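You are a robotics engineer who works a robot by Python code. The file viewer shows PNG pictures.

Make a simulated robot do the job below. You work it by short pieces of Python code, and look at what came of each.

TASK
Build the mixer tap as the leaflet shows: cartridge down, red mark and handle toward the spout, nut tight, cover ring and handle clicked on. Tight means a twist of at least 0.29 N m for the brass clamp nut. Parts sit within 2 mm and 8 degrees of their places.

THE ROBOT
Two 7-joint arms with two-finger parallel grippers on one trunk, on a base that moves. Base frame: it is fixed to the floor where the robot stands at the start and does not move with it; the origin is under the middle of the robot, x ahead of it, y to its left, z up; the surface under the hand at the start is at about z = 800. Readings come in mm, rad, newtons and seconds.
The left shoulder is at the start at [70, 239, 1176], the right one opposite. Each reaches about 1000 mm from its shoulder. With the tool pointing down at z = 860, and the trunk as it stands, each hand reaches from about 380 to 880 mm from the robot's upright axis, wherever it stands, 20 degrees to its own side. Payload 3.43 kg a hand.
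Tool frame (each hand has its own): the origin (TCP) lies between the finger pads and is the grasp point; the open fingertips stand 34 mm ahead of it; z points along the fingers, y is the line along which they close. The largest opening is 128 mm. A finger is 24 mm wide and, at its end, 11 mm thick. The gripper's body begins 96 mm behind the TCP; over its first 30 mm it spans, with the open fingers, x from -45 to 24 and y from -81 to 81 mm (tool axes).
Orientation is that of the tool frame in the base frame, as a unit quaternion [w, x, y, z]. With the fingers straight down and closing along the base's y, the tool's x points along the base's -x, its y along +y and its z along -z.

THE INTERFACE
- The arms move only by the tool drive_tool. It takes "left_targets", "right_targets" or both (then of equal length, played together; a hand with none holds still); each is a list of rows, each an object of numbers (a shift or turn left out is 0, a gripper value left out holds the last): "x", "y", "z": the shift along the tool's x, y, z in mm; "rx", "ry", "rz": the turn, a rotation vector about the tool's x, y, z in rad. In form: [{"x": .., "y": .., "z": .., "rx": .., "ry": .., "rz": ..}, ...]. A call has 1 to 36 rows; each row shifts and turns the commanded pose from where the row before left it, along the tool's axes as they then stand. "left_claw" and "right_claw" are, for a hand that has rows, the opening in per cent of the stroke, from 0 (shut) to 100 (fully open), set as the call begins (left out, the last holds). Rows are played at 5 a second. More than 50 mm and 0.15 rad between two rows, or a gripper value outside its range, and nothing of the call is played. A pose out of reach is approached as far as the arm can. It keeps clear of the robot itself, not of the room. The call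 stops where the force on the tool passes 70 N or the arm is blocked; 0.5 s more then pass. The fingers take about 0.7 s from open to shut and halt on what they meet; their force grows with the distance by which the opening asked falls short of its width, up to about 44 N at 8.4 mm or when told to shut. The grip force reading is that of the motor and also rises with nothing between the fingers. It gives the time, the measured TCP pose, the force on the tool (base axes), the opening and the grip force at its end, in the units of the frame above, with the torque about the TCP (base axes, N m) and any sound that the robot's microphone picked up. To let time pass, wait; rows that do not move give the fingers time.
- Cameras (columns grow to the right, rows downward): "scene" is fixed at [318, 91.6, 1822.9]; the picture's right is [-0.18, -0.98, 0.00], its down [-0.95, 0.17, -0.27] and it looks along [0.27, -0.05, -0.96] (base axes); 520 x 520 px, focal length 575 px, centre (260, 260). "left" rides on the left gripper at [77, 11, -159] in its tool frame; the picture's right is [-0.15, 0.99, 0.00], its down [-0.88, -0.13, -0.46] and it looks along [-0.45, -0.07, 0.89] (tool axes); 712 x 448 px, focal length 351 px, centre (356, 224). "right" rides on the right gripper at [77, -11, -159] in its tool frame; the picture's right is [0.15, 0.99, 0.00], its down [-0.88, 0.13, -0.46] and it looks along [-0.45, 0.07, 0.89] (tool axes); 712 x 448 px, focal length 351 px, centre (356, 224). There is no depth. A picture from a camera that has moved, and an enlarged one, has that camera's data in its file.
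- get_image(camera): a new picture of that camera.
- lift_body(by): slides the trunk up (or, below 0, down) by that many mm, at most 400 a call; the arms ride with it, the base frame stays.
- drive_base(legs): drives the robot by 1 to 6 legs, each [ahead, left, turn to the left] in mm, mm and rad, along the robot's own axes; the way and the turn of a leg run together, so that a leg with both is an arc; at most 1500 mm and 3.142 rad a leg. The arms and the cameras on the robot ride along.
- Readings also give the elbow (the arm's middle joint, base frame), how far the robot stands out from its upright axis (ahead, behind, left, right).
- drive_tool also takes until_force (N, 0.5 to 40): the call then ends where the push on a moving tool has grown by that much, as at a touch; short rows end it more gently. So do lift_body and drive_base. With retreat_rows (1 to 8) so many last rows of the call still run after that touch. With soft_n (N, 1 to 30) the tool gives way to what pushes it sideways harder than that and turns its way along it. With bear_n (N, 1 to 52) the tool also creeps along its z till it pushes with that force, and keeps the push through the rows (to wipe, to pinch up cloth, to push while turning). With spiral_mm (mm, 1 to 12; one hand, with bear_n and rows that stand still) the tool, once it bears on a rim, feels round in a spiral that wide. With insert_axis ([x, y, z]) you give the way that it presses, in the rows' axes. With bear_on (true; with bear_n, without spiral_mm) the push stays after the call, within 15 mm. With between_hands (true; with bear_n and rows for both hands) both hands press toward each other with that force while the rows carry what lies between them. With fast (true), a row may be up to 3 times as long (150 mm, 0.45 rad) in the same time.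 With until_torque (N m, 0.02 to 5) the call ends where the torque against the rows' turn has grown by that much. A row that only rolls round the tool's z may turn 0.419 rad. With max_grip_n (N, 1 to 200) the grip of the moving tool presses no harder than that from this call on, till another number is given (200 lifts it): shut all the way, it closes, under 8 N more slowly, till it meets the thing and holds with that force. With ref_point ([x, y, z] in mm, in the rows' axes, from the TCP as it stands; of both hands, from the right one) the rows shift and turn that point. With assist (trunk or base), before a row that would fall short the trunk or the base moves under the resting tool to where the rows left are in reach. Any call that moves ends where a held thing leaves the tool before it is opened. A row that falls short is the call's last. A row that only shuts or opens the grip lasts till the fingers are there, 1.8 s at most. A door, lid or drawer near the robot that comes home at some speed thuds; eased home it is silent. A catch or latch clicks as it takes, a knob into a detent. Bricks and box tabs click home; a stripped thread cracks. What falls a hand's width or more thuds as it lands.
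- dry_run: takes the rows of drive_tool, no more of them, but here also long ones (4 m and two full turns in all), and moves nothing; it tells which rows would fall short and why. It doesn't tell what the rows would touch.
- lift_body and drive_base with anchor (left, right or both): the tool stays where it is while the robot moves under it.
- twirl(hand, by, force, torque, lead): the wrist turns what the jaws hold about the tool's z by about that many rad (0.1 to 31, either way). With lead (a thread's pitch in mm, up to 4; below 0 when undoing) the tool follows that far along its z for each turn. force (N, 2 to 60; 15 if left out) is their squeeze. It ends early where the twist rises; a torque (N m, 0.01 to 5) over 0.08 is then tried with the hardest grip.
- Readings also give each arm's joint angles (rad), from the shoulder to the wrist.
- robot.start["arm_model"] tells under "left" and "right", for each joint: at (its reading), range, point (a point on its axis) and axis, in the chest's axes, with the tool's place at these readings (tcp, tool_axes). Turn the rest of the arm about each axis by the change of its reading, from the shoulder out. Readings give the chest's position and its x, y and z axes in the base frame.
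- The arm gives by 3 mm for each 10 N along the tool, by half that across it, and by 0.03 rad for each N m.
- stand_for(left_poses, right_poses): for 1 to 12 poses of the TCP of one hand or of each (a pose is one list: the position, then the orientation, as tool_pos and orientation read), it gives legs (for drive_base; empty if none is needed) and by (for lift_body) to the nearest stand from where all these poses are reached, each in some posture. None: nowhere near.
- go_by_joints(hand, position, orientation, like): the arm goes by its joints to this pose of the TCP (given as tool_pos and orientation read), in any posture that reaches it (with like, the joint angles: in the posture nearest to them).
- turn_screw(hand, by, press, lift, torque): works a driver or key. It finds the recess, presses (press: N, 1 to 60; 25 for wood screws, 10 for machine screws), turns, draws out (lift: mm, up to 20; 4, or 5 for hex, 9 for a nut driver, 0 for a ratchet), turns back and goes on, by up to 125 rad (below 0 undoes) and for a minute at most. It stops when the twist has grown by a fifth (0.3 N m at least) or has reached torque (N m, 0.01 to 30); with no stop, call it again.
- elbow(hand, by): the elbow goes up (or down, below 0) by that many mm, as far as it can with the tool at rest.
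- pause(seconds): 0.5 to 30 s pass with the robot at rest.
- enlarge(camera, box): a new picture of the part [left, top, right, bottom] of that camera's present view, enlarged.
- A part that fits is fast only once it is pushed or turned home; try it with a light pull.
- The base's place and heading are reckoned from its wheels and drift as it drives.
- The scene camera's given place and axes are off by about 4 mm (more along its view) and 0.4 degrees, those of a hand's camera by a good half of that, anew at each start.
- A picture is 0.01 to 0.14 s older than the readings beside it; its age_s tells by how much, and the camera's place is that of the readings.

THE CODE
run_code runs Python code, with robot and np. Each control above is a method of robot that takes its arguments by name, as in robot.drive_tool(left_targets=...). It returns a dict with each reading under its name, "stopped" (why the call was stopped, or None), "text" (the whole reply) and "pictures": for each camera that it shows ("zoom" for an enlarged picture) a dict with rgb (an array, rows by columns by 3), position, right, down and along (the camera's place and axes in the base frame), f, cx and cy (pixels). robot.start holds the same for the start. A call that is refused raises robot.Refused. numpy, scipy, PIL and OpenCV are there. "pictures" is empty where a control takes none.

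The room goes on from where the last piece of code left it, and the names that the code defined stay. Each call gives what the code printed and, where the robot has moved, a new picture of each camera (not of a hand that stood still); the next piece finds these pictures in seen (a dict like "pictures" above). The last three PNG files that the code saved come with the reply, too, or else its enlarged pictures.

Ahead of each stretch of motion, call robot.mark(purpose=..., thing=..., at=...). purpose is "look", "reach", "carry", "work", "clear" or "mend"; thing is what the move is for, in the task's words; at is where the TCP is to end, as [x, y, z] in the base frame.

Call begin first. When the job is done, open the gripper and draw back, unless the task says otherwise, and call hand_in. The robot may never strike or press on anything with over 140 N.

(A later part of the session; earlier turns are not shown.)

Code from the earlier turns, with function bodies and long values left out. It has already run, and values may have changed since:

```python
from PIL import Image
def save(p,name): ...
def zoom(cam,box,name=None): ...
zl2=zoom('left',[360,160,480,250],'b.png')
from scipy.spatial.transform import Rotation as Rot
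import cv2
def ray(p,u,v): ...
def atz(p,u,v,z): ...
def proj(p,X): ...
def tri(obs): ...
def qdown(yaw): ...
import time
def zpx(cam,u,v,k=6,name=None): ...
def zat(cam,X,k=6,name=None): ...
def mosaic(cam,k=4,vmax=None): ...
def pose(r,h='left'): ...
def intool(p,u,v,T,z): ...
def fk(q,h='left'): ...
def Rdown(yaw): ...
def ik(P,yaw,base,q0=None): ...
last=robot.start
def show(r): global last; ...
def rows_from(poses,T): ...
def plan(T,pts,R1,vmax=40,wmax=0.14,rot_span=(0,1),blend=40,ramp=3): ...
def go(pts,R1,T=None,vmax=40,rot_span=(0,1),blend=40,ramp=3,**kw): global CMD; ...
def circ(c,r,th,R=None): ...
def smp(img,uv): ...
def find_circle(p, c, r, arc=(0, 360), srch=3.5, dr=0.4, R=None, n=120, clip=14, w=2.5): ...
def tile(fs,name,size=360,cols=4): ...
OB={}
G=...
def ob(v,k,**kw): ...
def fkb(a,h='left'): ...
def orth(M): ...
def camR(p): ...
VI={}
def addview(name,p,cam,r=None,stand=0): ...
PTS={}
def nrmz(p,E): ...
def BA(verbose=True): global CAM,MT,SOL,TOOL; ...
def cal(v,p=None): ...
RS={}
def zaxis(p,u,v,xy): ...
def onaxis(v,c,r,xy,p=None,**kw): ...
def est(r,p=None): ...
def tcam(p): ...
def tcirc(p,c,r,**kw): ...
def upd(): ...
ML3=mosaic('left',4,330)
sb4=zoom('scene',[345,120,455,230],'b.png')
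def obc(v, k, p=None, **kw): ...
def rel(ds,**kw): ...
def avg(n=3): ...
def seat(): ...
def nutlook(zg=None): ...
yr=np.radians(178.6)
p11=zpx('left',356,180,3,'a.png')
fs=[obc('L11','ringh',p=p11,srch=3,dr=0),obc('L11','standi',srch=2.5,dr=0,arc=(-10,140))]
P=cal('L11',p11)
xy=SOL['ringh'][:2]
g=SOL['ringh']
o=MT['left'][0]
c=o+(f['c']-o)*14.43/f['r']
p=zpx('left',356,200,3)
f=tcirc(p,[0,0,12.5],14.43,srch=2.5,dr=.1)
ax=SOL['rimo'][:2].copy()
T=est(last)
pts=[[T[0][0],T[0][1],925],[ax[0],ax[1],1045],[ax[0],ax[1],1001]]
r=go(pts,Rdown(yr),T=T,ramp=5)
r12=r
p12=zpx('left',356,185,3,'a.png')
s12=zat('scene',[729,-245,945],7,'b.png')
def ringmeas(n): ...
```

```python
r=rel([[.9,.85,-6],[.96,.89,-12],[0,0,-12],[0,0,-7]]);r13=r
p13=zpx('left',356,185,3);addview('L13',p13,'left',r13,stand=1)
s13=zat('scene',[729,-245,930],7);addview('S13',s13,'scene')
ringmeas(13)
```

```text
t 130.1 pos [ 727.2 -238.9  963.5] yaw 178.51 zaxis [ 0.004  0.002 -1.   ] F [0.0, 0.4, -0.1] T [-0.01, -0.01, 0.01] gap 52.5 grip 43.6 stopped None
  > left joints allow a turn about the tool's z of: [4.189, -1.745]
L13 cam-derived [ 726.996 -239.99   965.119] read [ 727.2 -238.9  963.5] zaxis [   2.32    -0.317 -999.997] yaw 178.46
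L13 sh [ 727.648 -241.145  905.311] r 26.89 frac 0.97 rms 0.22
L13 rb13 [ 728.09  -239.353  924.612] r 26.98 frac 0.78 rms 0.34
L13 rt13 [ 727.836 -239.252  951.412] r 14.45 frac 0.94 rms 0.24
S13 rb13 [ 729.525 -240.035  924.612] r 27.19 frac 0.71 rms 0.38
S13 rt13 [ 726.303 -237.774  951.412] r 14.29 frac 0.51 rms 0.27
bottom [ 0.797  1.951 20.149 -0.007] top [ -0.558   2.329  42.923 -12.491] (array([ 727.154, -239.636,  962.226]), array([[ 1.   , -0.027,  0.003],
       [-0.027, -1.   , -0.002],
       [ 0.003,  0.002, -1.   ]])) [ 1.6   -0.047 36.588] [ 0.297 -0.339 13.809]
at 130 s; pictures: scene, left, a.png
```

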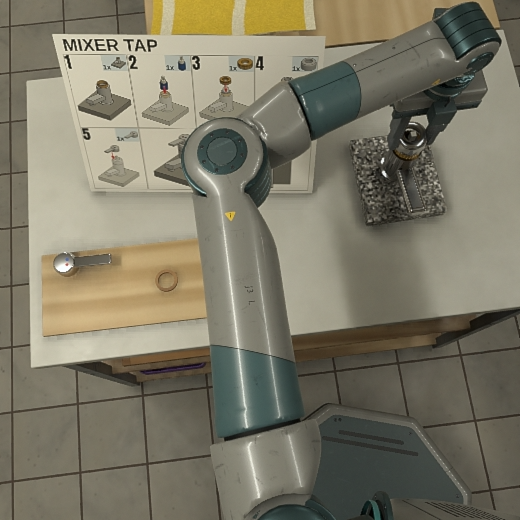

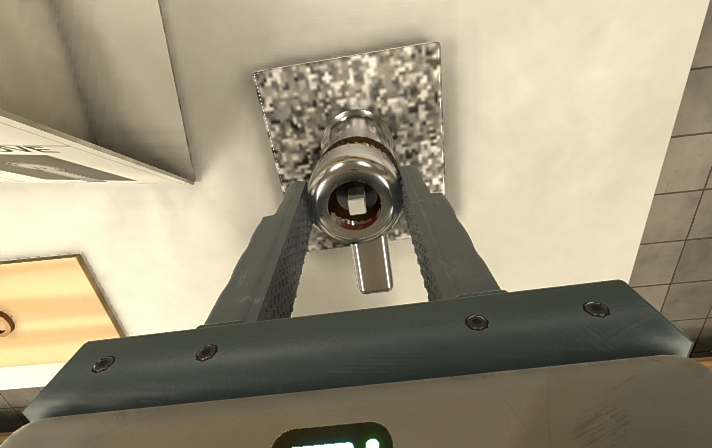

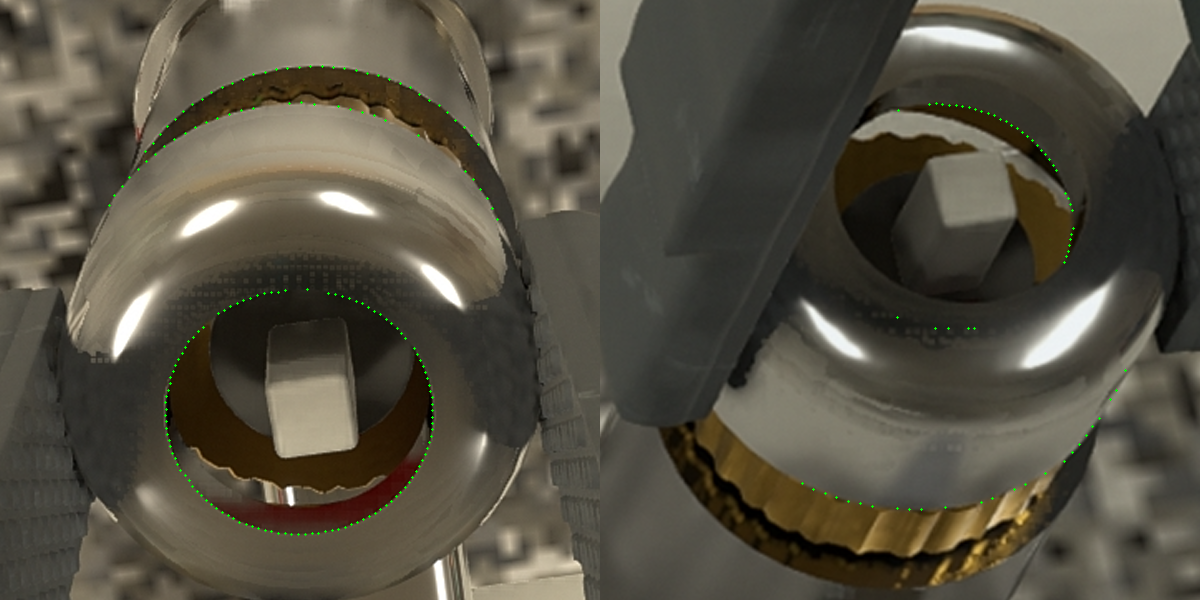

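```python
del OB['S13','rt13']
BA(False);upd()
f=obc('S13','rt13',c=SOL['rb13'][:3]+[0,0,27],arc=(-80,90),srch=.5,dr=0)
BA(False);upd();print(SOL['rb13']-SOL['sh'],SOL['rt13']-SOL['sh'],SOL['sh'],TOOL['L13'][0],TOOL['L13'][1].T@(SOL['rb13'][:3]-TOOL['L13'][0]))
p=zpx('left',356,185,3)
for q in (p13,p): tcirc(q,[0,1.8,59],26.93,arc=(-55,55),srch=1.5,dr=0)
```

```text
S13 rt13 [ 728.799 -239.788  952.418] r 14.40 frac 0.93 rms 0.24
[ 0.801  1.83  20.101 -0.058] [  0.704   1.876  47.304 -12.557] [ 727.992 -241.672  905.184   26.979] [ 727.697 -239.936  964.83 ] [ 0.997 -0.125 39.547]
tool frame: at given z [ 0.467  1.704 59.   ] r 26.883 frac 0.97 rms 0.21 by size [ 0.332  1.686 59.38 ]
tool frame: at given z [ 0.473  1.706 59.   ] r 26.879 frac 0.97 rms 0.21 by size [ 0.327  1.687 59.413]
at 130 s; pictures: 290_zoom.png
```

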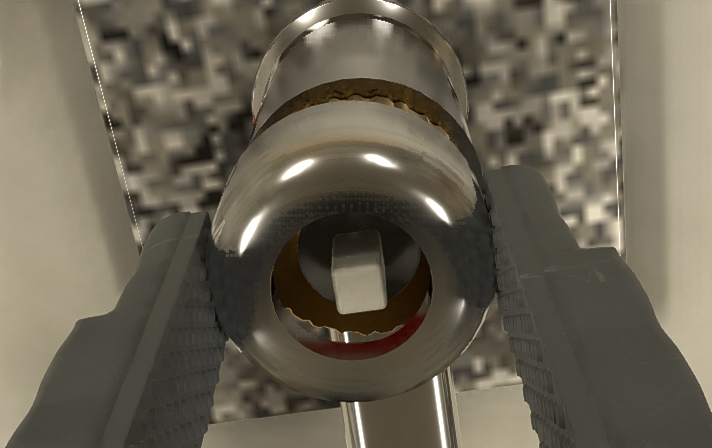

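```python
r=rel([[-.8,-1.8,-.8],[0,0,-.2]])
def ringoff():
    p=zpx('left',356,185,3,'a.png');s=zat('scene',[729,-245,925],7,'b.png')
    T=est(last,p);return p,s,T
p,s,T=ringoff()
f=tcirc(p,[1,0,58.6],26.93,arc=(-55,55),srch=1.5,dr=0)
d=T[1]@(f['c']-[1.0,-.12,39.5]);print(d)
if np.linalg.norm(d[:2])<1.2:
    r=rel([[d[0],d[1],-1]]+[[0,0,-2.6]]*9,until_force=6)
    p,s,T=ringoff()
```

```text
t 130.6 pos [ 726.3 -241.8  963.1] yaw 178.51 zaxis [ 0.004  0.002 -1.   ] F [-0.2, -0.1, -0.4] T [0.03, 0.0, -0.03] gap 52.5 grip 44.0 stopped None
  > left joints allow a turn about the tool's z of: [4.189, -1.571]
tool frame: at given z [ 1.269 -0.37  58.6  ] r 26.867 frac 1.00 rms 0.21 by size [ 1.091 -0.398 59.108]
[  0.319   0.279 -19.099]
t 133.2 pos [ 727.4 -241.5  944.9] yaw 178.51 zaxis [-0.002  0.002 -1.   ] F [-2.5, 2.5, 0.1] T [0.04, 0.06, 0.02] gap 52.5 grip 44.6 stopped stopped in row 10 (left hand): the force on the tool changed by as much as was asked; the commanded pose now lies on the row's line, as far along as the tool got
  > left joints allow a turn about the tool's z of: [4.189, -1.745]
  > heard: snap
  > stopped in row 10 (left hand): the force on the tool changed by as much as was asked; the commanded pose now lies on the row's line, as far along as the tool got
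at 133 s; pictures: scene, left, a.png, b.png
```

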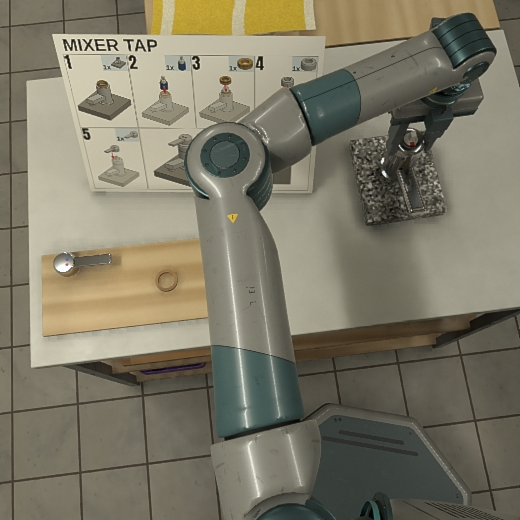

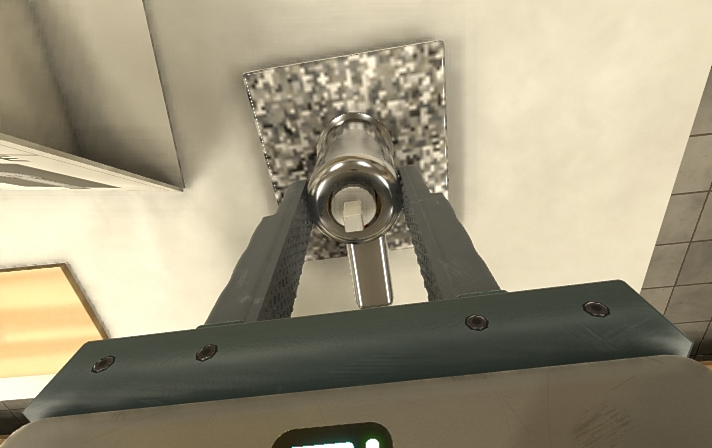

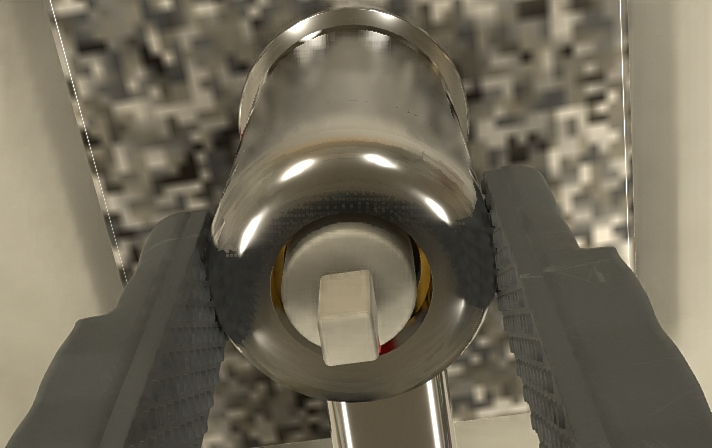

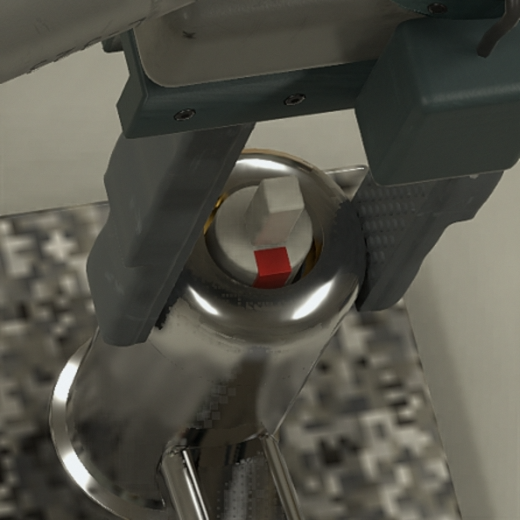

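```python
robot.mark(purpose='work',thing='cover ring',at=[727.4,-241.5,944.7])
sA=s
r=rel([[-.2,.2,-2],[0,0,-2],[0,0,0],[0,0,0]]);print(r.get('left_mean force'))
sB=zat('scene',[729,-245,925],7)
r=rel([[0,0,3],[0,0,2.2],[0,0,0],[0,0,0],[0,0,0]]);print(r.get('left_mean force'))
p,sC,T=ringoff()
for s in (sA,sB,sC):
    P=cal('S0',s);c=find_circle(P,[*ax,932.4],14.43,arc=(-110,110),srch=.8,dr=0);print(zaxis(P,*proj(P,c['c']),SOL['sh'][:2])-SOL['sh'][:3],c['r'],c['frac'])
```

```text
t 134.1 pos [ 727.4 -241.5  944.9] yaw 178.51 zaxis [ 0.     0.002 -1.   ] F [-3.4, 3.4, 9.3] T [0.04, 0.09, 0.0] gap 52.5 grip 44.2 stopped None
  > left joints allow a turn about the tool's z of: [4.189, -1.745]
[-2.71, 2.93, 7.22]
t 135.2 pos [ 727.4 -241.5  944.9] yaw 178.51 zaxis [ 0.     0.002 -1.   ] F [-0.5, 1.9, -2.7] T [0.02, 0.0, 0.04] gap 52.5 grip 44.2 stopped None
  > left joints allow a turn about the tool's z of: [4.189, -1.745]
[-0.54, 2.01, -1.16]
[ 0.173  0.212 27.169] 14.402925215950457 0.8082191780821918
[ 0.143  0.176 27.064] 14.359410342567895 0.7808219178082192
[ 0.139  0.17  27.074] 14.365743519004786 0.7808219178082192
at 135 s; pictures: scene, a.png, b.png
```

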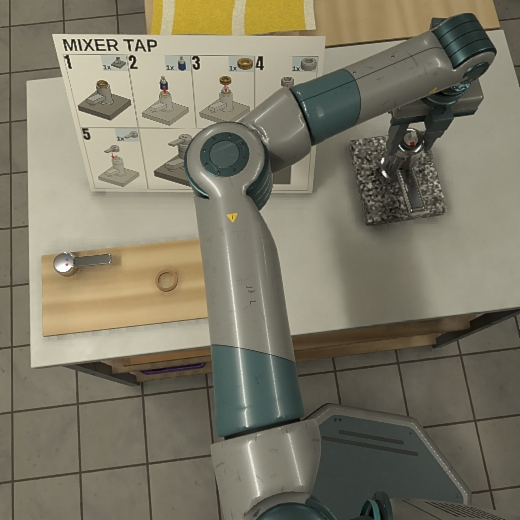

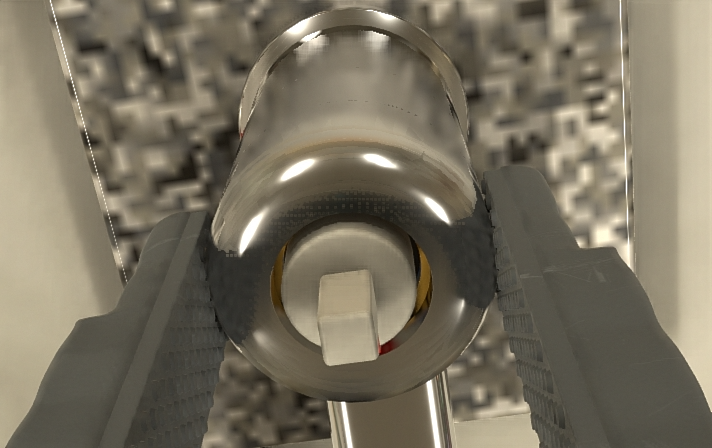

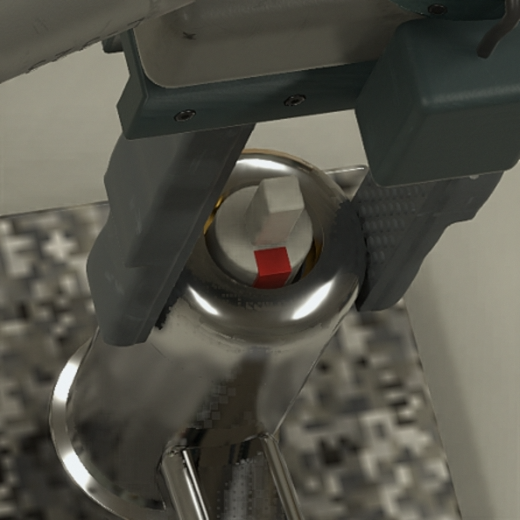

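```python
dd=SOL['dblue'][:3]-SOL['dred'][:3];hl=np.arctan2(dd[1],dd[0])-np.pi/2;print(np.degrees(hl))
m=(SOL['dblue'][:3]+SOL['dred'][:3])/2;u=np.array([np.cos(hl),np.sin(hl),0]);hc=m-6*u;print(m,hc)
def overlay(P,cs,size=500,half=34,center=None):
    center=cs[0][0] if center is None else center
    m=proj(P,center);h=half*P['f']/((center-P['position'])@P['along']);k=size/(2*h)
    im=cv2.warpAffine(np.ascontiguousarray(P['rgb']),np.array([[k,0,-(m[0]-h-.5)*k],[0,k,-(m[1]-h-.5)*k]]),(size,size),flags=cv2.INTER_CUBIC)
    for (c,r),col in zip(cs,[(0,255,0),(255,0,255),(0,255,255)]):
        for e in proj(P,circ(c,r,np.linspace(0,6.28,50))): cv2.circle(im,tuple(np.round((e-m+h)*k).astype(int).tolist()),1,col,-1)
    return im
cs=[(np.r_[hc[:2],830],19),(np.r_[hc[:2],806],22)]
ims=[overlay(cal(v,p),cs,center=np.r_[hc[:2],820],half=40) for v,p in [('L0',zl2),('L8',None),('L1',None),('S1',None)]]
Image.fromarray(np.vstack([np.hstack(ims[:2]),np.hstack(ims[2:])])).save('a.png')
Image.fromarray(ML3['rgb'][120:700,150:750]).transpose(Image.ROTATE_270).resize((900,930)).save('b.png')
```

```text
-96.93001939595507
[649.981 384.329 830.133] [650.705 390.285 830.133]
at 135 s; pictures: a.png, b.png
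```

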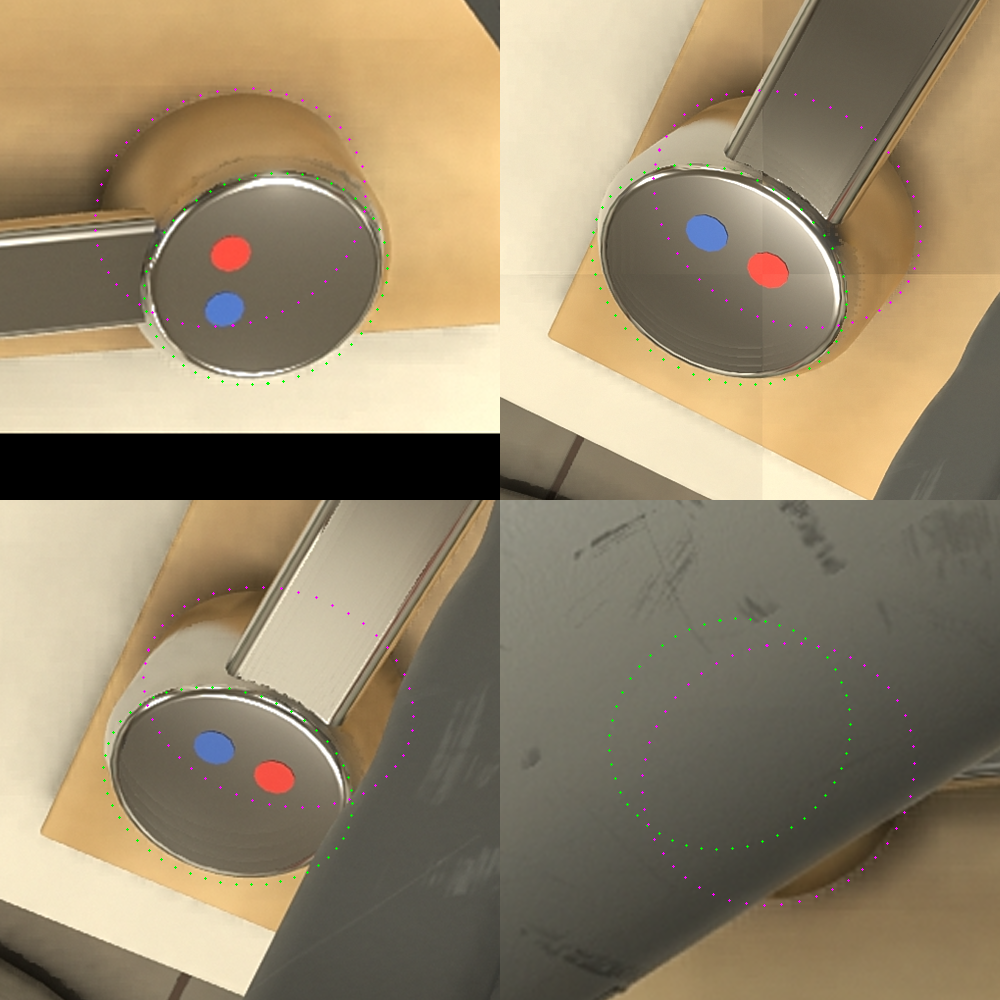

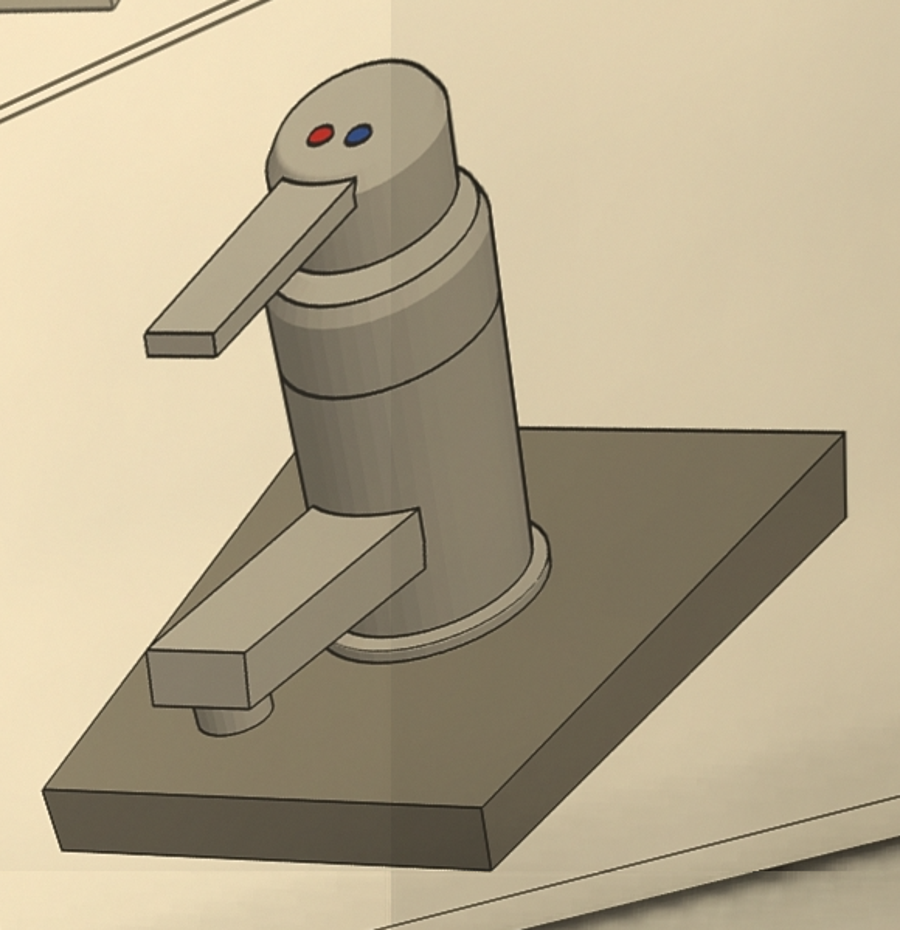

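```python
robot.mark(purpose='clear',thing='cover ring',at=[727.4,-241.5,1010])
r=robot.drive_tool(left_targets=[{}],left_claw=58);show(r);r14=r
p14=zpx('left',354,210,9,'b.png');addview('L14',p14,'left',r14,stand=1)
s14=zat('scene',[731,-245,940],14,'c.png');addview('S14',s14,'scene')
T=est(last);yh=hl+2*np.pi
pts=[[T[0][0],T[0][1],1035],[640,200,975],[hc[0],hc[1],925],[hc[0],hc[1],880]]
print(robot.dry_run(left_targets=plan(T,pts,Rdown(yh),rot_span=(.05,.9),ramp=5))['text'])
robot.mark(purpose='reach',thing='handle',at=[hc[0],hc[1],845])
r=go(pts,Rdown(yh),T=T,ramp=5,rot_span=(.05,.9));r15=r
p15=zpx('left',356,200,3,'a.png');addview('L15',p15,'left',r15,stand=1)
```

```text
t 136.5 pos [ 726.  -241.1  945.5] yaw 178.51 zaxis [ 0.008  0.004 -1.   ] F [0.7, -0.7, 0.2] T [0.01, 0.0, 0.03] gap 74.5 grip 0.1 stopped None
  > left joints allow a turn about the tool's z of: [4.189, -1.745]
L14 cam-derived [ 725.384 -239.814  946.533] read [ 726.  -241.1  945.5] zaxis [   9.259    2.565 -999.954] yaw 178.52
every row is in reach
23 rows
t 142.2 pos [655.1 389.5 876.3] yaw -97.22 zaxis [-0.004 -0.001 -1.   ] F [-0.6, -1.0, 0.4] T [0.01, -0.01, 0.01] gap 74.5 grip 0.0 stopped None
  > left joints allow a turn about the tool's z of: [4.712, -1.047]
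L15 cam-derived [653.33  389.829 878.598] read [655.1 389.5 876.3] zaxis [  -4.261   -2.786 -999.987] yaw -97.09
at 142 s; pictures: scene, left, b.png, c.png, a.png
```

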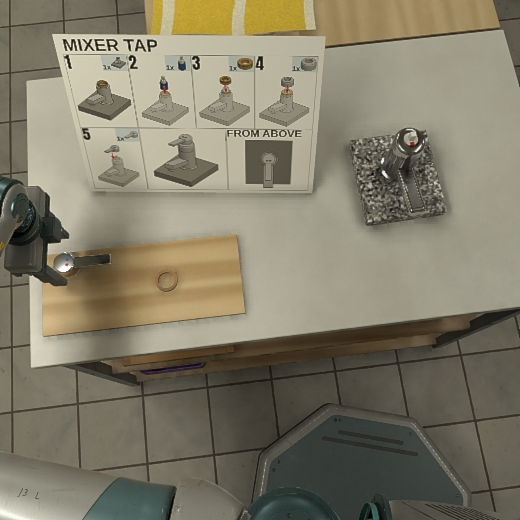

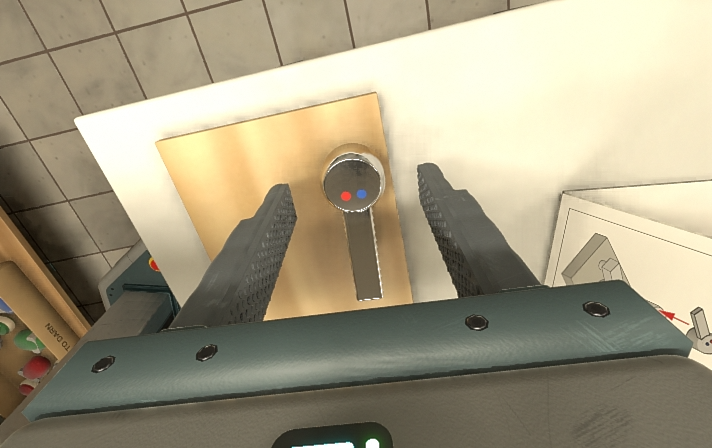

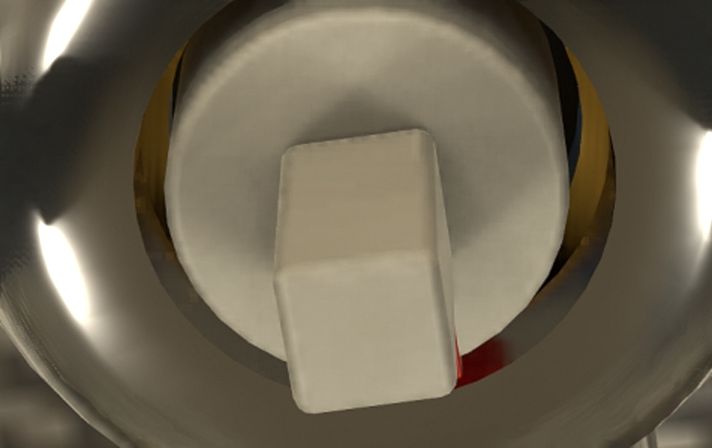

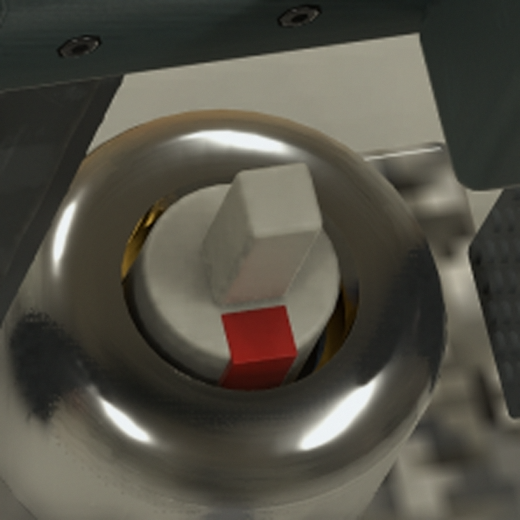

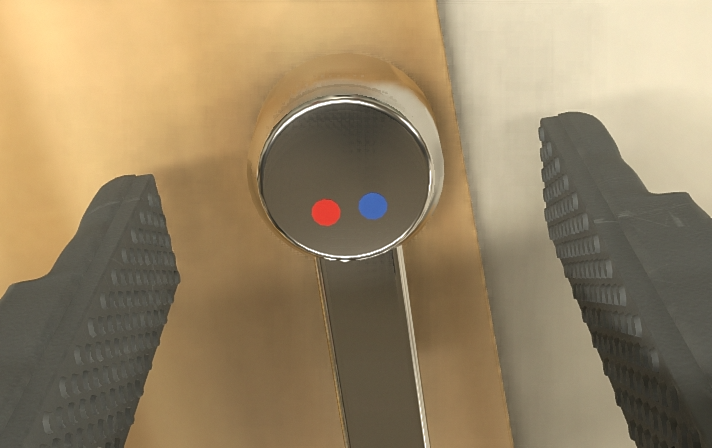

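```python
p15b=zpx('left',354,182,5.5)
fs=[[obc('L15','dred',p=p15b,n=40,srch=3),obc('L15','dblue',p=p15b,n=40,srch=3)]]
G['rt']=(list(SOL['sh'][:3]+[0,0,27]),14.43);RS['rt']=.05
G['col']=(list(SOL['sh'][:3]+[0,0.5,30]),11.95)
f=obc('L14','rt',arc=[(50,120),(-120,-50)],srch=1.6,dr=0);d=f['c']-G['rt'][0]
fs.append([f,obc('L14','col',c=G['col'][0]+d,arc=[(85,145),(-145,-85)],srch=.8,dr=0)])
fs.append([obc('S14','rt',arc=(-110,110),srch=.5,dr=0),obc('S14','col',arc=[(80,140),(-140,-80)],srch=.6,dr=0)])
tile(fs,'a.png',450,3)
BA(False);upd()
print(SOL['rt']-SOL['sh'],SOL['col']-SOL['sh'],SOL['sh'])
P=cal('L14');zt=SOL['ct6'][2]+33.6
def line(P,a,b,z): return atz(P,*a,z),atz(P,*b,z)
for a,b in [((274,285),(293,400)),((310,413),(445,396)),((445,255),(456,380))]:
    A,B_=line(P,a,b,zt-.4);d=B_-A;print(np.degrees(np.arctan2(d[1],d[0])),(A+B_)/2-SOL['sh'][:3])
A,B_=line(P,(295,145),(420,128),SOL['col'][2]+.3);d=B_-A;print(np.degrees(np.arctan2(d[1],d[0])),(A+B_)/2-SOL['sh'][:3])
dd=SOL['dblue'][:3]-SOL['dred'][:3];hl=np.arctan2(dd[1],dd[0])-np.pi/2;print(np.degrees(hl),np.linalg.norm(dd))
m=(SOL['dblue'][:3]+SOL['dred'][:3])/2;u=np.array([np.cos(hl),np.sin(hl),0]);hc=m-6*u;print(m,hc,TOOL['L15'][0])
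P=cal('L15',p15b)
Image.fromarray(overlay(P,[(np.r_[hc[:2],m[2]-.4],17.5),(np.r_[hc[:2],m[2]-24.3],21.5)],900,28,np.r_[hc[:2],820])).save('b.png')
P=cal('L15',p15)
for a,b in [((315,262),(335,445)),((403,250),(429,445))]:
    A,B_=atz(P,*a,826),atz(P,*b,830);d=B_-A;print('lever',np.degrees(np.arctan2(d[1],d[0])))
```

```text
L15 dred [646.398 383.832 830.128] r 3.01 frac 1.00 rms 0.23
L15 dblue [656.347 382.595 830.138] r 3.01 frac 1.00 rms 0.29
L14 rt [ 726.414 -241.049  932.184] r 14.48 frac 0.98 rms 0.32
L14 col [ 727.234 -240.731  935.184] r 11.94 frac 1.00 rms 0.35
S14 rt [ 728.224 -241.589  932.184] r 14.48 frac 0.88 rms 0.30
S14 col [ 728.091 -240.786  935.184] r 12.00 frac 0.97 rms 0.28
[ -0.377   0.56   28.162 -12.558] [  0.03    0.951  30.187 -15.01 ] [ 727.903 -241.693  905.333   26.971]
177.7977404940041 [-0.349  5.546 47.253]
-91.71940999268826 [-4.942  1.161 47.253]
175.2505867789843 [-0.409 -3.651 47.253]
-91.45614485992286 [ 4.026  0.817 30.487]
-97.0826627306142 10.004527993312063
[650.533 383.976 830.483] [651.273 389.93  830.483] [653.345 390.145 877.176]
lever -100.50740268087857
lever -97.39354824341265
at 142 s; pictures: a.png, b.png
```

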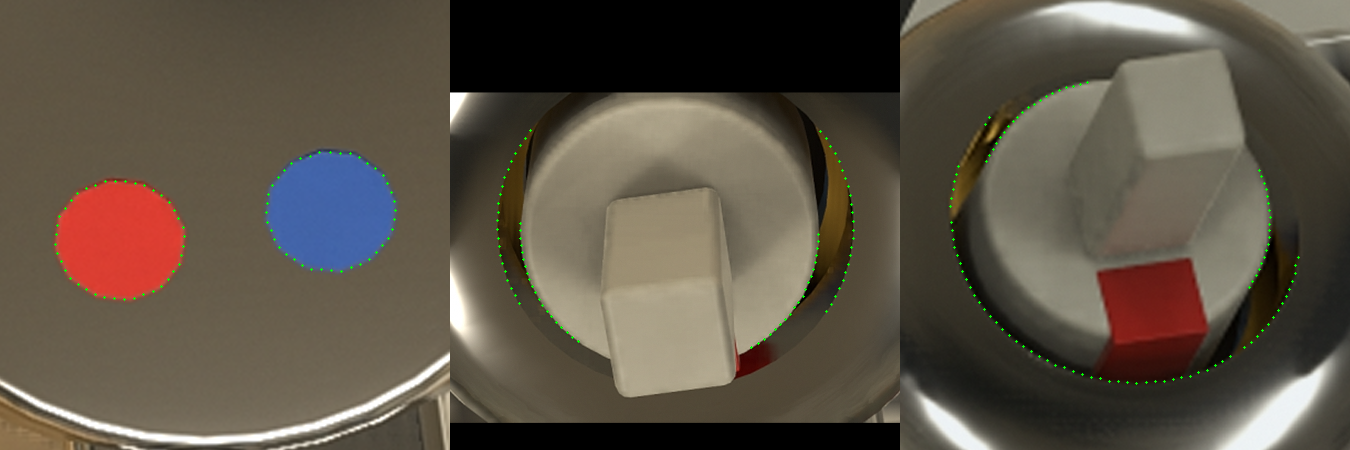

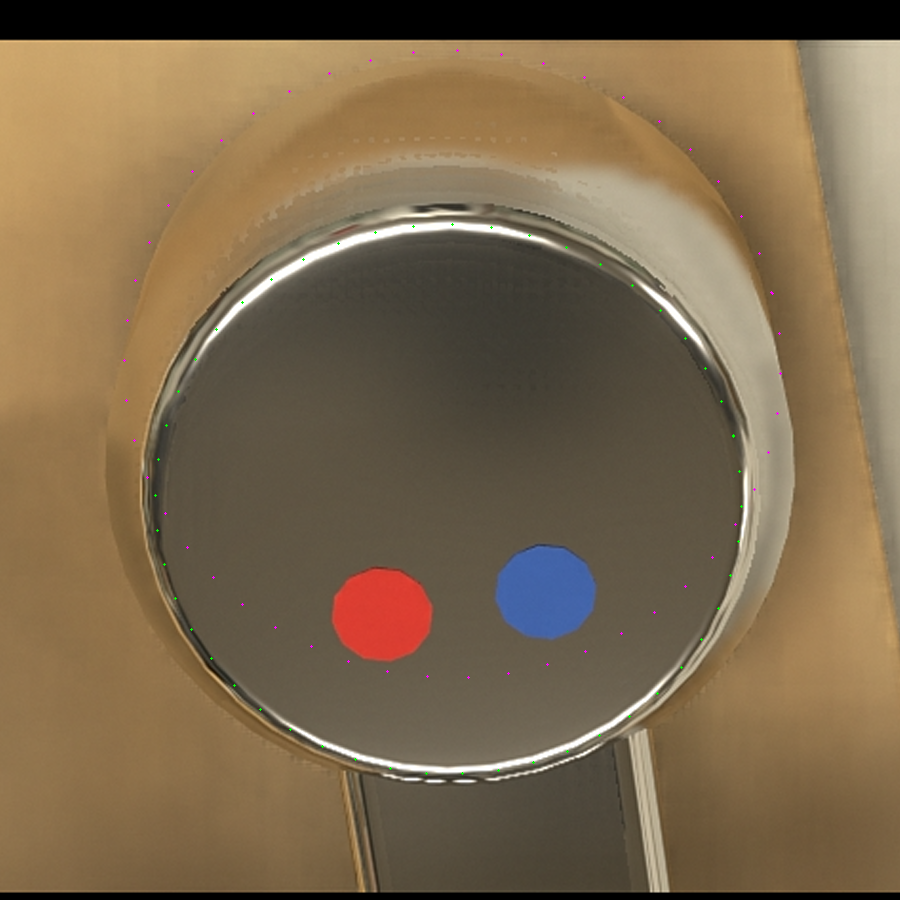

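```python
pring=p
for k in [('L14','col'),('S14','col'),('L14','rt'),('S14','rt')]: del OB[k]
yh=hl+2*np.pi
r=go([[hc[0],hc[1],845]],Rdown(yh),T=TOOL['L15'],vmax=12,ramp=2)
def hub(zg=14.5,name=None):
    p=zpx('left',354,205,5,name);P=tcam(p);o=P['position']
    a=find_circle(P,[-6,-5,zg],3,n=40,srch=2.5,dr=0);b=find_circle(P,[-6,5,zg],3,n=40,srch=2.5,dr=0)
    d=b['c']-a['c'];k=10/np.linalg.norm(d);m=(a['c']+b['c'])/2;ang=np.arctan2(-d[0],d[1]);e=6*np.array([np.cos(ang),np.sin(ang),0])
    print('hub top in tool',m+e,'by size',o+(m-o)*k+e,'angle %.2f'%np.degrees(ang),a['frac'],b['frac']);return o+(m-o)*k+e,ang,p
c,ang,_=hub()
assert np.linalg.norm(c[:2])<3 and abs(r['left_ft_force'][2])<3
r=robot.drive_tool(left_targets=[dict(x=float(c[0]),y=float(c[1])),{},{}],left_claw=0);show(r)
c0,ang0,ph0=hub()
pl0=zpx('left',365,250,2)
assert 38<r['left_finger_gap']<44
sx=SOL['sh'][:2]+[.35,.5];T=est(last);yf=np.radians(178.3)+ang0
pts=[[T[0][0],T[0][1],925],[650,200,985],[sx[0],sx[1],1045],[sx[0],sx[1],1002]]
robot.mark(purpose='carry',thing='handle',at=[sx[0],sx[1],975])
r=go(pts,Rdown(yf),T=T,ramp=5,rot_span=(.07,.9));r16=r
c1,ang1,ph1=hub()
p16=zpx('left',356,150,2,'a.png');addview('L16',p16,'left',r16,stand=1)
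s16=zat('scene',[720,-245,955],6,'b.png');addview('S16',s16,'scene')
```

```text
4 rows
t 143.6 pos [652.  388.7 844.5] yaw -97.22 zaxis [-0.    -0.003 -1.   ] F [0.4, -0.8, 0.0] T [0.0, 0.0, -0.03] gap 74.5 grip 0.1 stopped None
  > left joints allow a turn about the tool's z of: [4.887, -1.047]
hub top in tool [ 0.506 -0.1   14.5  ] by size [ 0.277 -0.132 14.977] angle -0.15 1.0 1.0
t 144.6 pos [651.8 388.8 844.3] yaw -96.73 zaxis [-0.    -0.006 -1.   ] F [-0.6, 0.6, 0.8] T [0.01, -0.04, -0.01] gap 39.7 grip 43.4 stopped None
  > left joints allow a turn about the tool's z of: [4.887, -1.047]
hub top in tool [ 0.815 -0.125 14.5  ] by size [ 0.691 -0.142 14.76 ] angle -0.29 1.0 1.0
23 rows
t 150.3 pos [ 724.8 -240.3  998.8] yaw 177.82 zaxis [ 0.008  0.002 -1.   ] F [1.0, 0.0, -1.0] T [0.02, 0.01, 0.0] gap 39.7 grip 44.2 stopped None
  > left joints allow a turn about the tool's z of: [4.189, -1.571]
hub top in tool [ 0.832 -0.132 14.5  ] by size [ 0.78  -0.14  14.609] angle -0.35 1.0 1.0
L16 cam-derived [ 723.817 -240.686  999.542] read [ 724.8 -240.3  998.8] zaxis [   6.694    3.445 -999.972] yaw 177.93
at 150 s; pictures: scene, left, a.png, b.png
```

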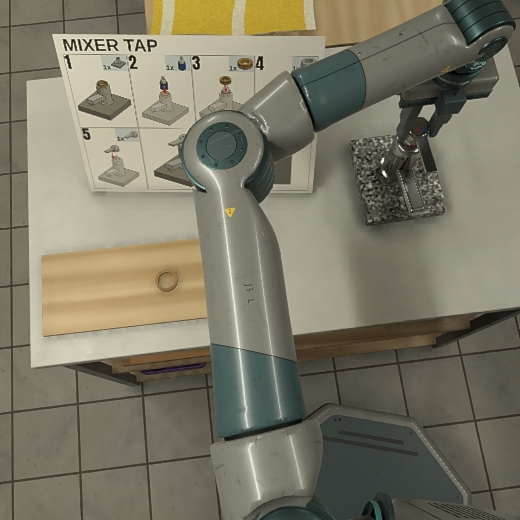

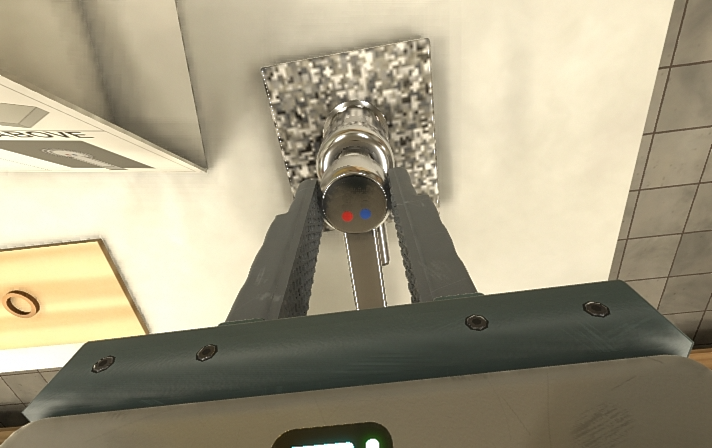

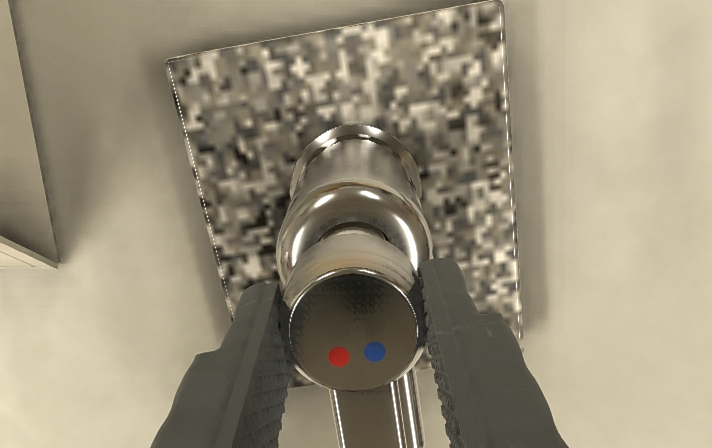

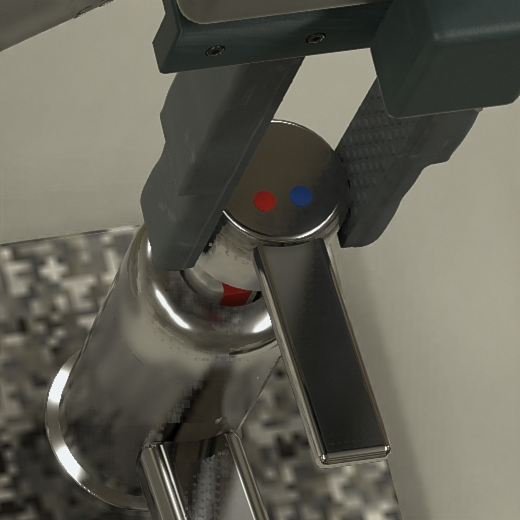

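```python
res_=0.25;gx_=np.arange(620,806,res_);gy_=np.arange(-325,-158,res_)
GX=np.stack(list(np.meshgrid(gx_,gy_))+[np.full((len(gy_),len(gx_)),820.)],-1)
def ortho(P):
    uv=proj(P,GX).astype(np.float32)-.5
    return cv2.GaussianBlur(cv2.remap(P['rgb'].mean(-1).astype(np.float32),uv[...,0],uv[...,1],cv2.INTER_CUBIC),(0,0),1.5)
Pref=cal('S0',sb4);Oref=ortho(Pref)
SP=[(x,y) for x in (783,760) for y in (-302,-272,-242,-212,-184)]+[(x,y) for x in (730,700,665) for y in (-298,-186)]
def slabmatch(v,p=None):
    if v not in CAM:
        I=VI[v];CAM[v]=(I['T'][0]+I['T'][1]@MT['left'][0],I['T'][1]@MT['left'][1])
    P=cal(v,p);O=ortho(P);out=[]
    for n,(x,y) in enumerate(SP):
        i,j=int(round((y-gy_[0])/res_)),int(round((x-gx_[0])/res_));h=36;s=24
        M=cv2.matchTemplate(O[i-h-s:i+h+s+1,j-h-s:j+h+s+1],Oref[i-h:i+h+1,j-h:j+h+1],cv2.TM_CCOEFF_NORMED)
        a,b=np.unravel_index(M.argmax(),M.shape)
        if M.max()<.93 or min(a,b)==0 or max(a,b)==2*s: continue
        q=lambda l,c,r:.5*(l-r)/(l-2*c+r)
        d=np.array([b-s+q(*M[a,b-1:b+2]),a-s+q(*M[a-1:a+2,b])])*res_
        k='g%d'%n;G.setdefault(k,([x,y,820.],0))
        PTS[v,k]=(P,*proj(P,[x+d[0],y+d[1],820]));PTS['S0',k]=(Pref,*proj(Pref,[x,y,820]));out.append(d)
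    print(v,len(out),np.mean(out,0) if out else '',np.std(out,0) if out else '')
for v in ['L4','L5','L7','L9','L10','L12','L13','L16']: slabmatch(v)
def hmeas(n,ph):
    L,S='L%d'%n,'S%d'%n;BA(False);upd();T=TOOL[L];ks=['hr%d'%n,'hb%d'%n];fs=[]
    for k,y in zip(ks,(-5,5)): G[k]=(list(T[0]+T[1]@(c1+[-6,y,0])),3)
    s=zat('scene',np.array(G[ks[0]][0])+[3,-8,0],14)
    fs=[[obc(L,k,p=ph,n=40,srch=.6,dr=0) for k in ks],[obc(S,k,p=s,n=40,srch=1.5,dr=0) for k in ks]]
    tile(fs,'a.png',400,2)
    BA(False);upd();T=TOOL[L]
    d=SOL[ks[1]][:3]-SOL[ks[0]][:3];m=(SOL[ks[1]][:3]+SOL[ks[0]][:3])/2
    top=m+T[1]@[6,0,0];bot=top+T[1]@[0,0,24.3];stem=SOL['sh'][:3]+[.35,.5,47.7]
    print('heading',np.degrees(np.arctan2(d[1],d[0]))-90,'top in tool',T[1].T@(top-T[0]),'bottom-stemtop',bot-stem,T);return bot-stem
t=time.time();e=hmeas(16,ph1);print(time.time()-t)
print([ (k,SOL[k].round(2)) for k in SOL if k[0]=='g'],SOL['sh'],SOL['rimo'],SOL['ct6'])
```

```text
L4 3 [-0.49  0.9 ] [0.18  0.088]
L5 3 [-0.249  0.877] [0.094 0.403]
L7 2 [-0.342  1.016] [0.078 0.522]
L9 0  
L10 0  
L12 4 [-1.982  1.138] [0.136 0.364]
L13 3 [-2.114  0.915] [0.234 0.432]
L16 4 [-1.679  1.796] [0.212 0.432]
L16 hr16 [ 719.147 -235.709  984.402] r 3.00 frac 0.97 rms 0.31
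L16 hb16 [ 718.871 -245.696  984.372] r 3.01 frac 1.00 rms 0.34
S16 hr16 [ 719.519 -235.9    984.402] r 3.01 frac 1.00 rms 0.27
S16 hb16 [ 719.183 -245.896  984.372] r 3.00 frac 1.00 rms 0.33
heading -181.7245009526786 top in tool [ 0.923 -0.046 14.266] bottom-stemtop [-3.018  0.234  7.382] (array([ 724.143, -241.012,  999.068]), array([[ 0.999, -0.036,  0.007],
       [-0.036, -0.999,  0.003],
       [ 0.007, -0.003, -1.   ]]))
8.622581720352173
[('g10', array([ 728.85, -296.73,  823.42])), ('g11', array([ 729.05, -184.96,  823.06])), ('g12', array([ 699.17, -296.62,  823.83])), ('g13', array([ 699.08, -185.08,  822.92])), ('g15', array([ 664.11, -185.11,  823.1 ]))] [ 728.008 -241.627  905.428   26.967] [ 728.05  -241.65   917.314   20.987] [ 727.973 -241.046  919.494   17.55 ]
at 150 s; pictures: a.png
```

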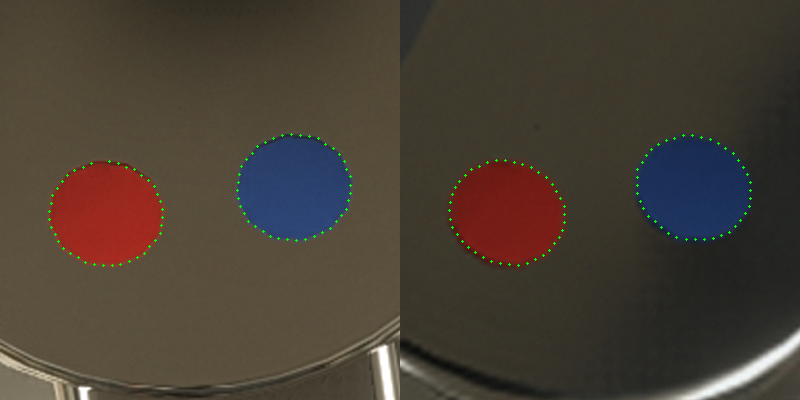

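```python
GX[...,2]=823.2
Pref=cal('L12');Oref=ortho(Pref)
SP2=[(x,y) for x in (782,760) for y in (-300,-270,-240,-210,-184)]
def slab2(v,p=None):
    if v not in CAM:
        I=VI[v];CAM[v]=(I['T'][0]+I['T'][1]@MT['left'][0],I['T'][1]@MT['left'][1])
    P=cal(v,p);O=ortho(P);out=[]
    for n,(x,y) in enumerate(SP2+[(725,-298),(725,-185),(695,-298),(695,-185)]):
        i,j=int(round((y-gy_[0])/res_)),int(round((x-gx_[0])/res_));h=32;s=20
        M=cv2.matchTemplate(O[i-h-s:i+h+s+1,j-h-s:j+h+s+1],Oref[i-h:i+h+1,j-h:j+h+1],cv2.TM_CCOEFF_NORMED)
        a,b=np.unravel_index(M.argmax(),M.shape)
        if M.max()<.9 or min(a,b)==0 or max(a,b)==2*s or Oref[i-h:i+h+1,j-h:j+h+1].min()<3: continue
        q=lambda l,c,r:.5*(l-r)/(l-2*c+r)
        d=np.array([b-s+q(*M[a,b-1:b+2]),a-s+q(*M[a-1:a+2,b])])*res_
        k='k%d'%n;G.setdefault(k,([x,y,823.2],0))
        PTS[v,k]=(P,*proj(P,[x+d[0],y+d[1],823.2]));PTS['L12',k]=(Pref,*proj(Pref,[x,y,823.2]));out.append(d)
    print(v,len(out),np.mean(out,0) if out else '',np.std(out,0) if out else '')
for v in ['L4','L5','L7','L9','L10','L13','L16']: slab2(v)
e=hmeas(16,ph1)
T=TOOL['L16'];bt=np.array([1.0,-.1,38.6])
bot=T[0]+T[1]@bt
R1=Rdown(np.radians(178.0))@Rot.from_rotvec([0,-.002,0]).as_matrix()
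tg=bot-e*[1,1,0]+[0,0,-(e[2]-2.5)]-R1@bt
r=go([tg],R1,T=T,vmax=3,ramp=1);r17=r
c2,ang2,ph2=hub()
p17=zpx('left',356,130,2.5,'b.png');addview('L17',p17,'left',r17,stand=1);addview('S17',s16,'scene')
slab2('L17');e=hmeas(17,ph2)
```

```text
L4 2 [0.077 0.118] [0.118 0.05 ]
L5 2 [0.087 0.068] [0.031 0.09 ]
L7 2 [ 0.203 -0.098] [0.134 0.061]
L9 0  
L10 0  
L13 3 [-0.003 -0.028] [0.043 0.004]
L16 4 [0.034 0.047] [0.093 0.064]
L16 hr16 [ 719.127 -235.722  984.387] r 3.00 frac 0.97 rms 0.30
L16 hb16 [ 718.856 -245.701  984.358] r 3.01 frac 1.00 rms 0.34
S16 hr16 [ 719.551 -235.915  984.387] r 3.00 frac 1.00 rms 0.25
S16 hb16 [ 719.21  -245.912  984.358] r 3.00 frac 0.97 rms 0.32
heading -181.71107165702932 top in tool [ 0.956 -0.038 14.193] bottom-stemtop [-3.007  0.219  7.362] (array([ 724.123, -241.008,  999.013]), array([[ 0.999, -0.036,  0.007],
       [-0.036, -0.999,  0.003],
       [ 0.007, -0.003, -1.   ]]))
2 rows
t 151.1 pos [ 727.6 -242.7  993.3] yaw 177.82 zaxis [-0.004  0.006 -1.   ] F [-0.6, 0.4, -1.8] T [-0.05, -0.03, 0.01] gap 39.7 grip 43.8 stopped None
  > left joints allow a turn about the tool's z of: [4.189, -1.571]
hub top in tool [ 0.819 -0.098 14.5  ] by size [ 0.717 -0.112 14.715] angle -0.41 1.0 1.0
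L17 cam-derived [ 727.539 -240.908  995.46 ] read [ 727.6 -242.7  993.3] zaxis [  -4.484    7.984 -999.958] yaw 177.96
L17 3 [-0.107  0.894] [0.038 0.035]
L17 hr17 [ 722.52  -237.153  979.895] r 3.01 frac 1.00 rms 0.32
L17 hb17 [ 722.234 -247.131  979.827] r 3.02 frac 1.00 rms 0.37
S17 hr17 [ 723.047 -237.107  979.895] r 2.99 frac 1.00 rms 0.30
S17 hb17 [ 722.727 -247.076  979.827] r 2.99 frac 1.00 rms 0.31
heading -181.73750660027017 top in tool [ 0.997 -0.027 14.128] bottom-stemtop [ 0.224 -0.975  2.719] (array([ 727.745, -242.262,  994.363]), array([[ 0.999, -0.036, -0.005],
       [-0.036, -0.999,  0.006],
       [-0.005, -0.006, -1.   ]]))
at 151 s; pictures: scene, left, b.png, a.png
```

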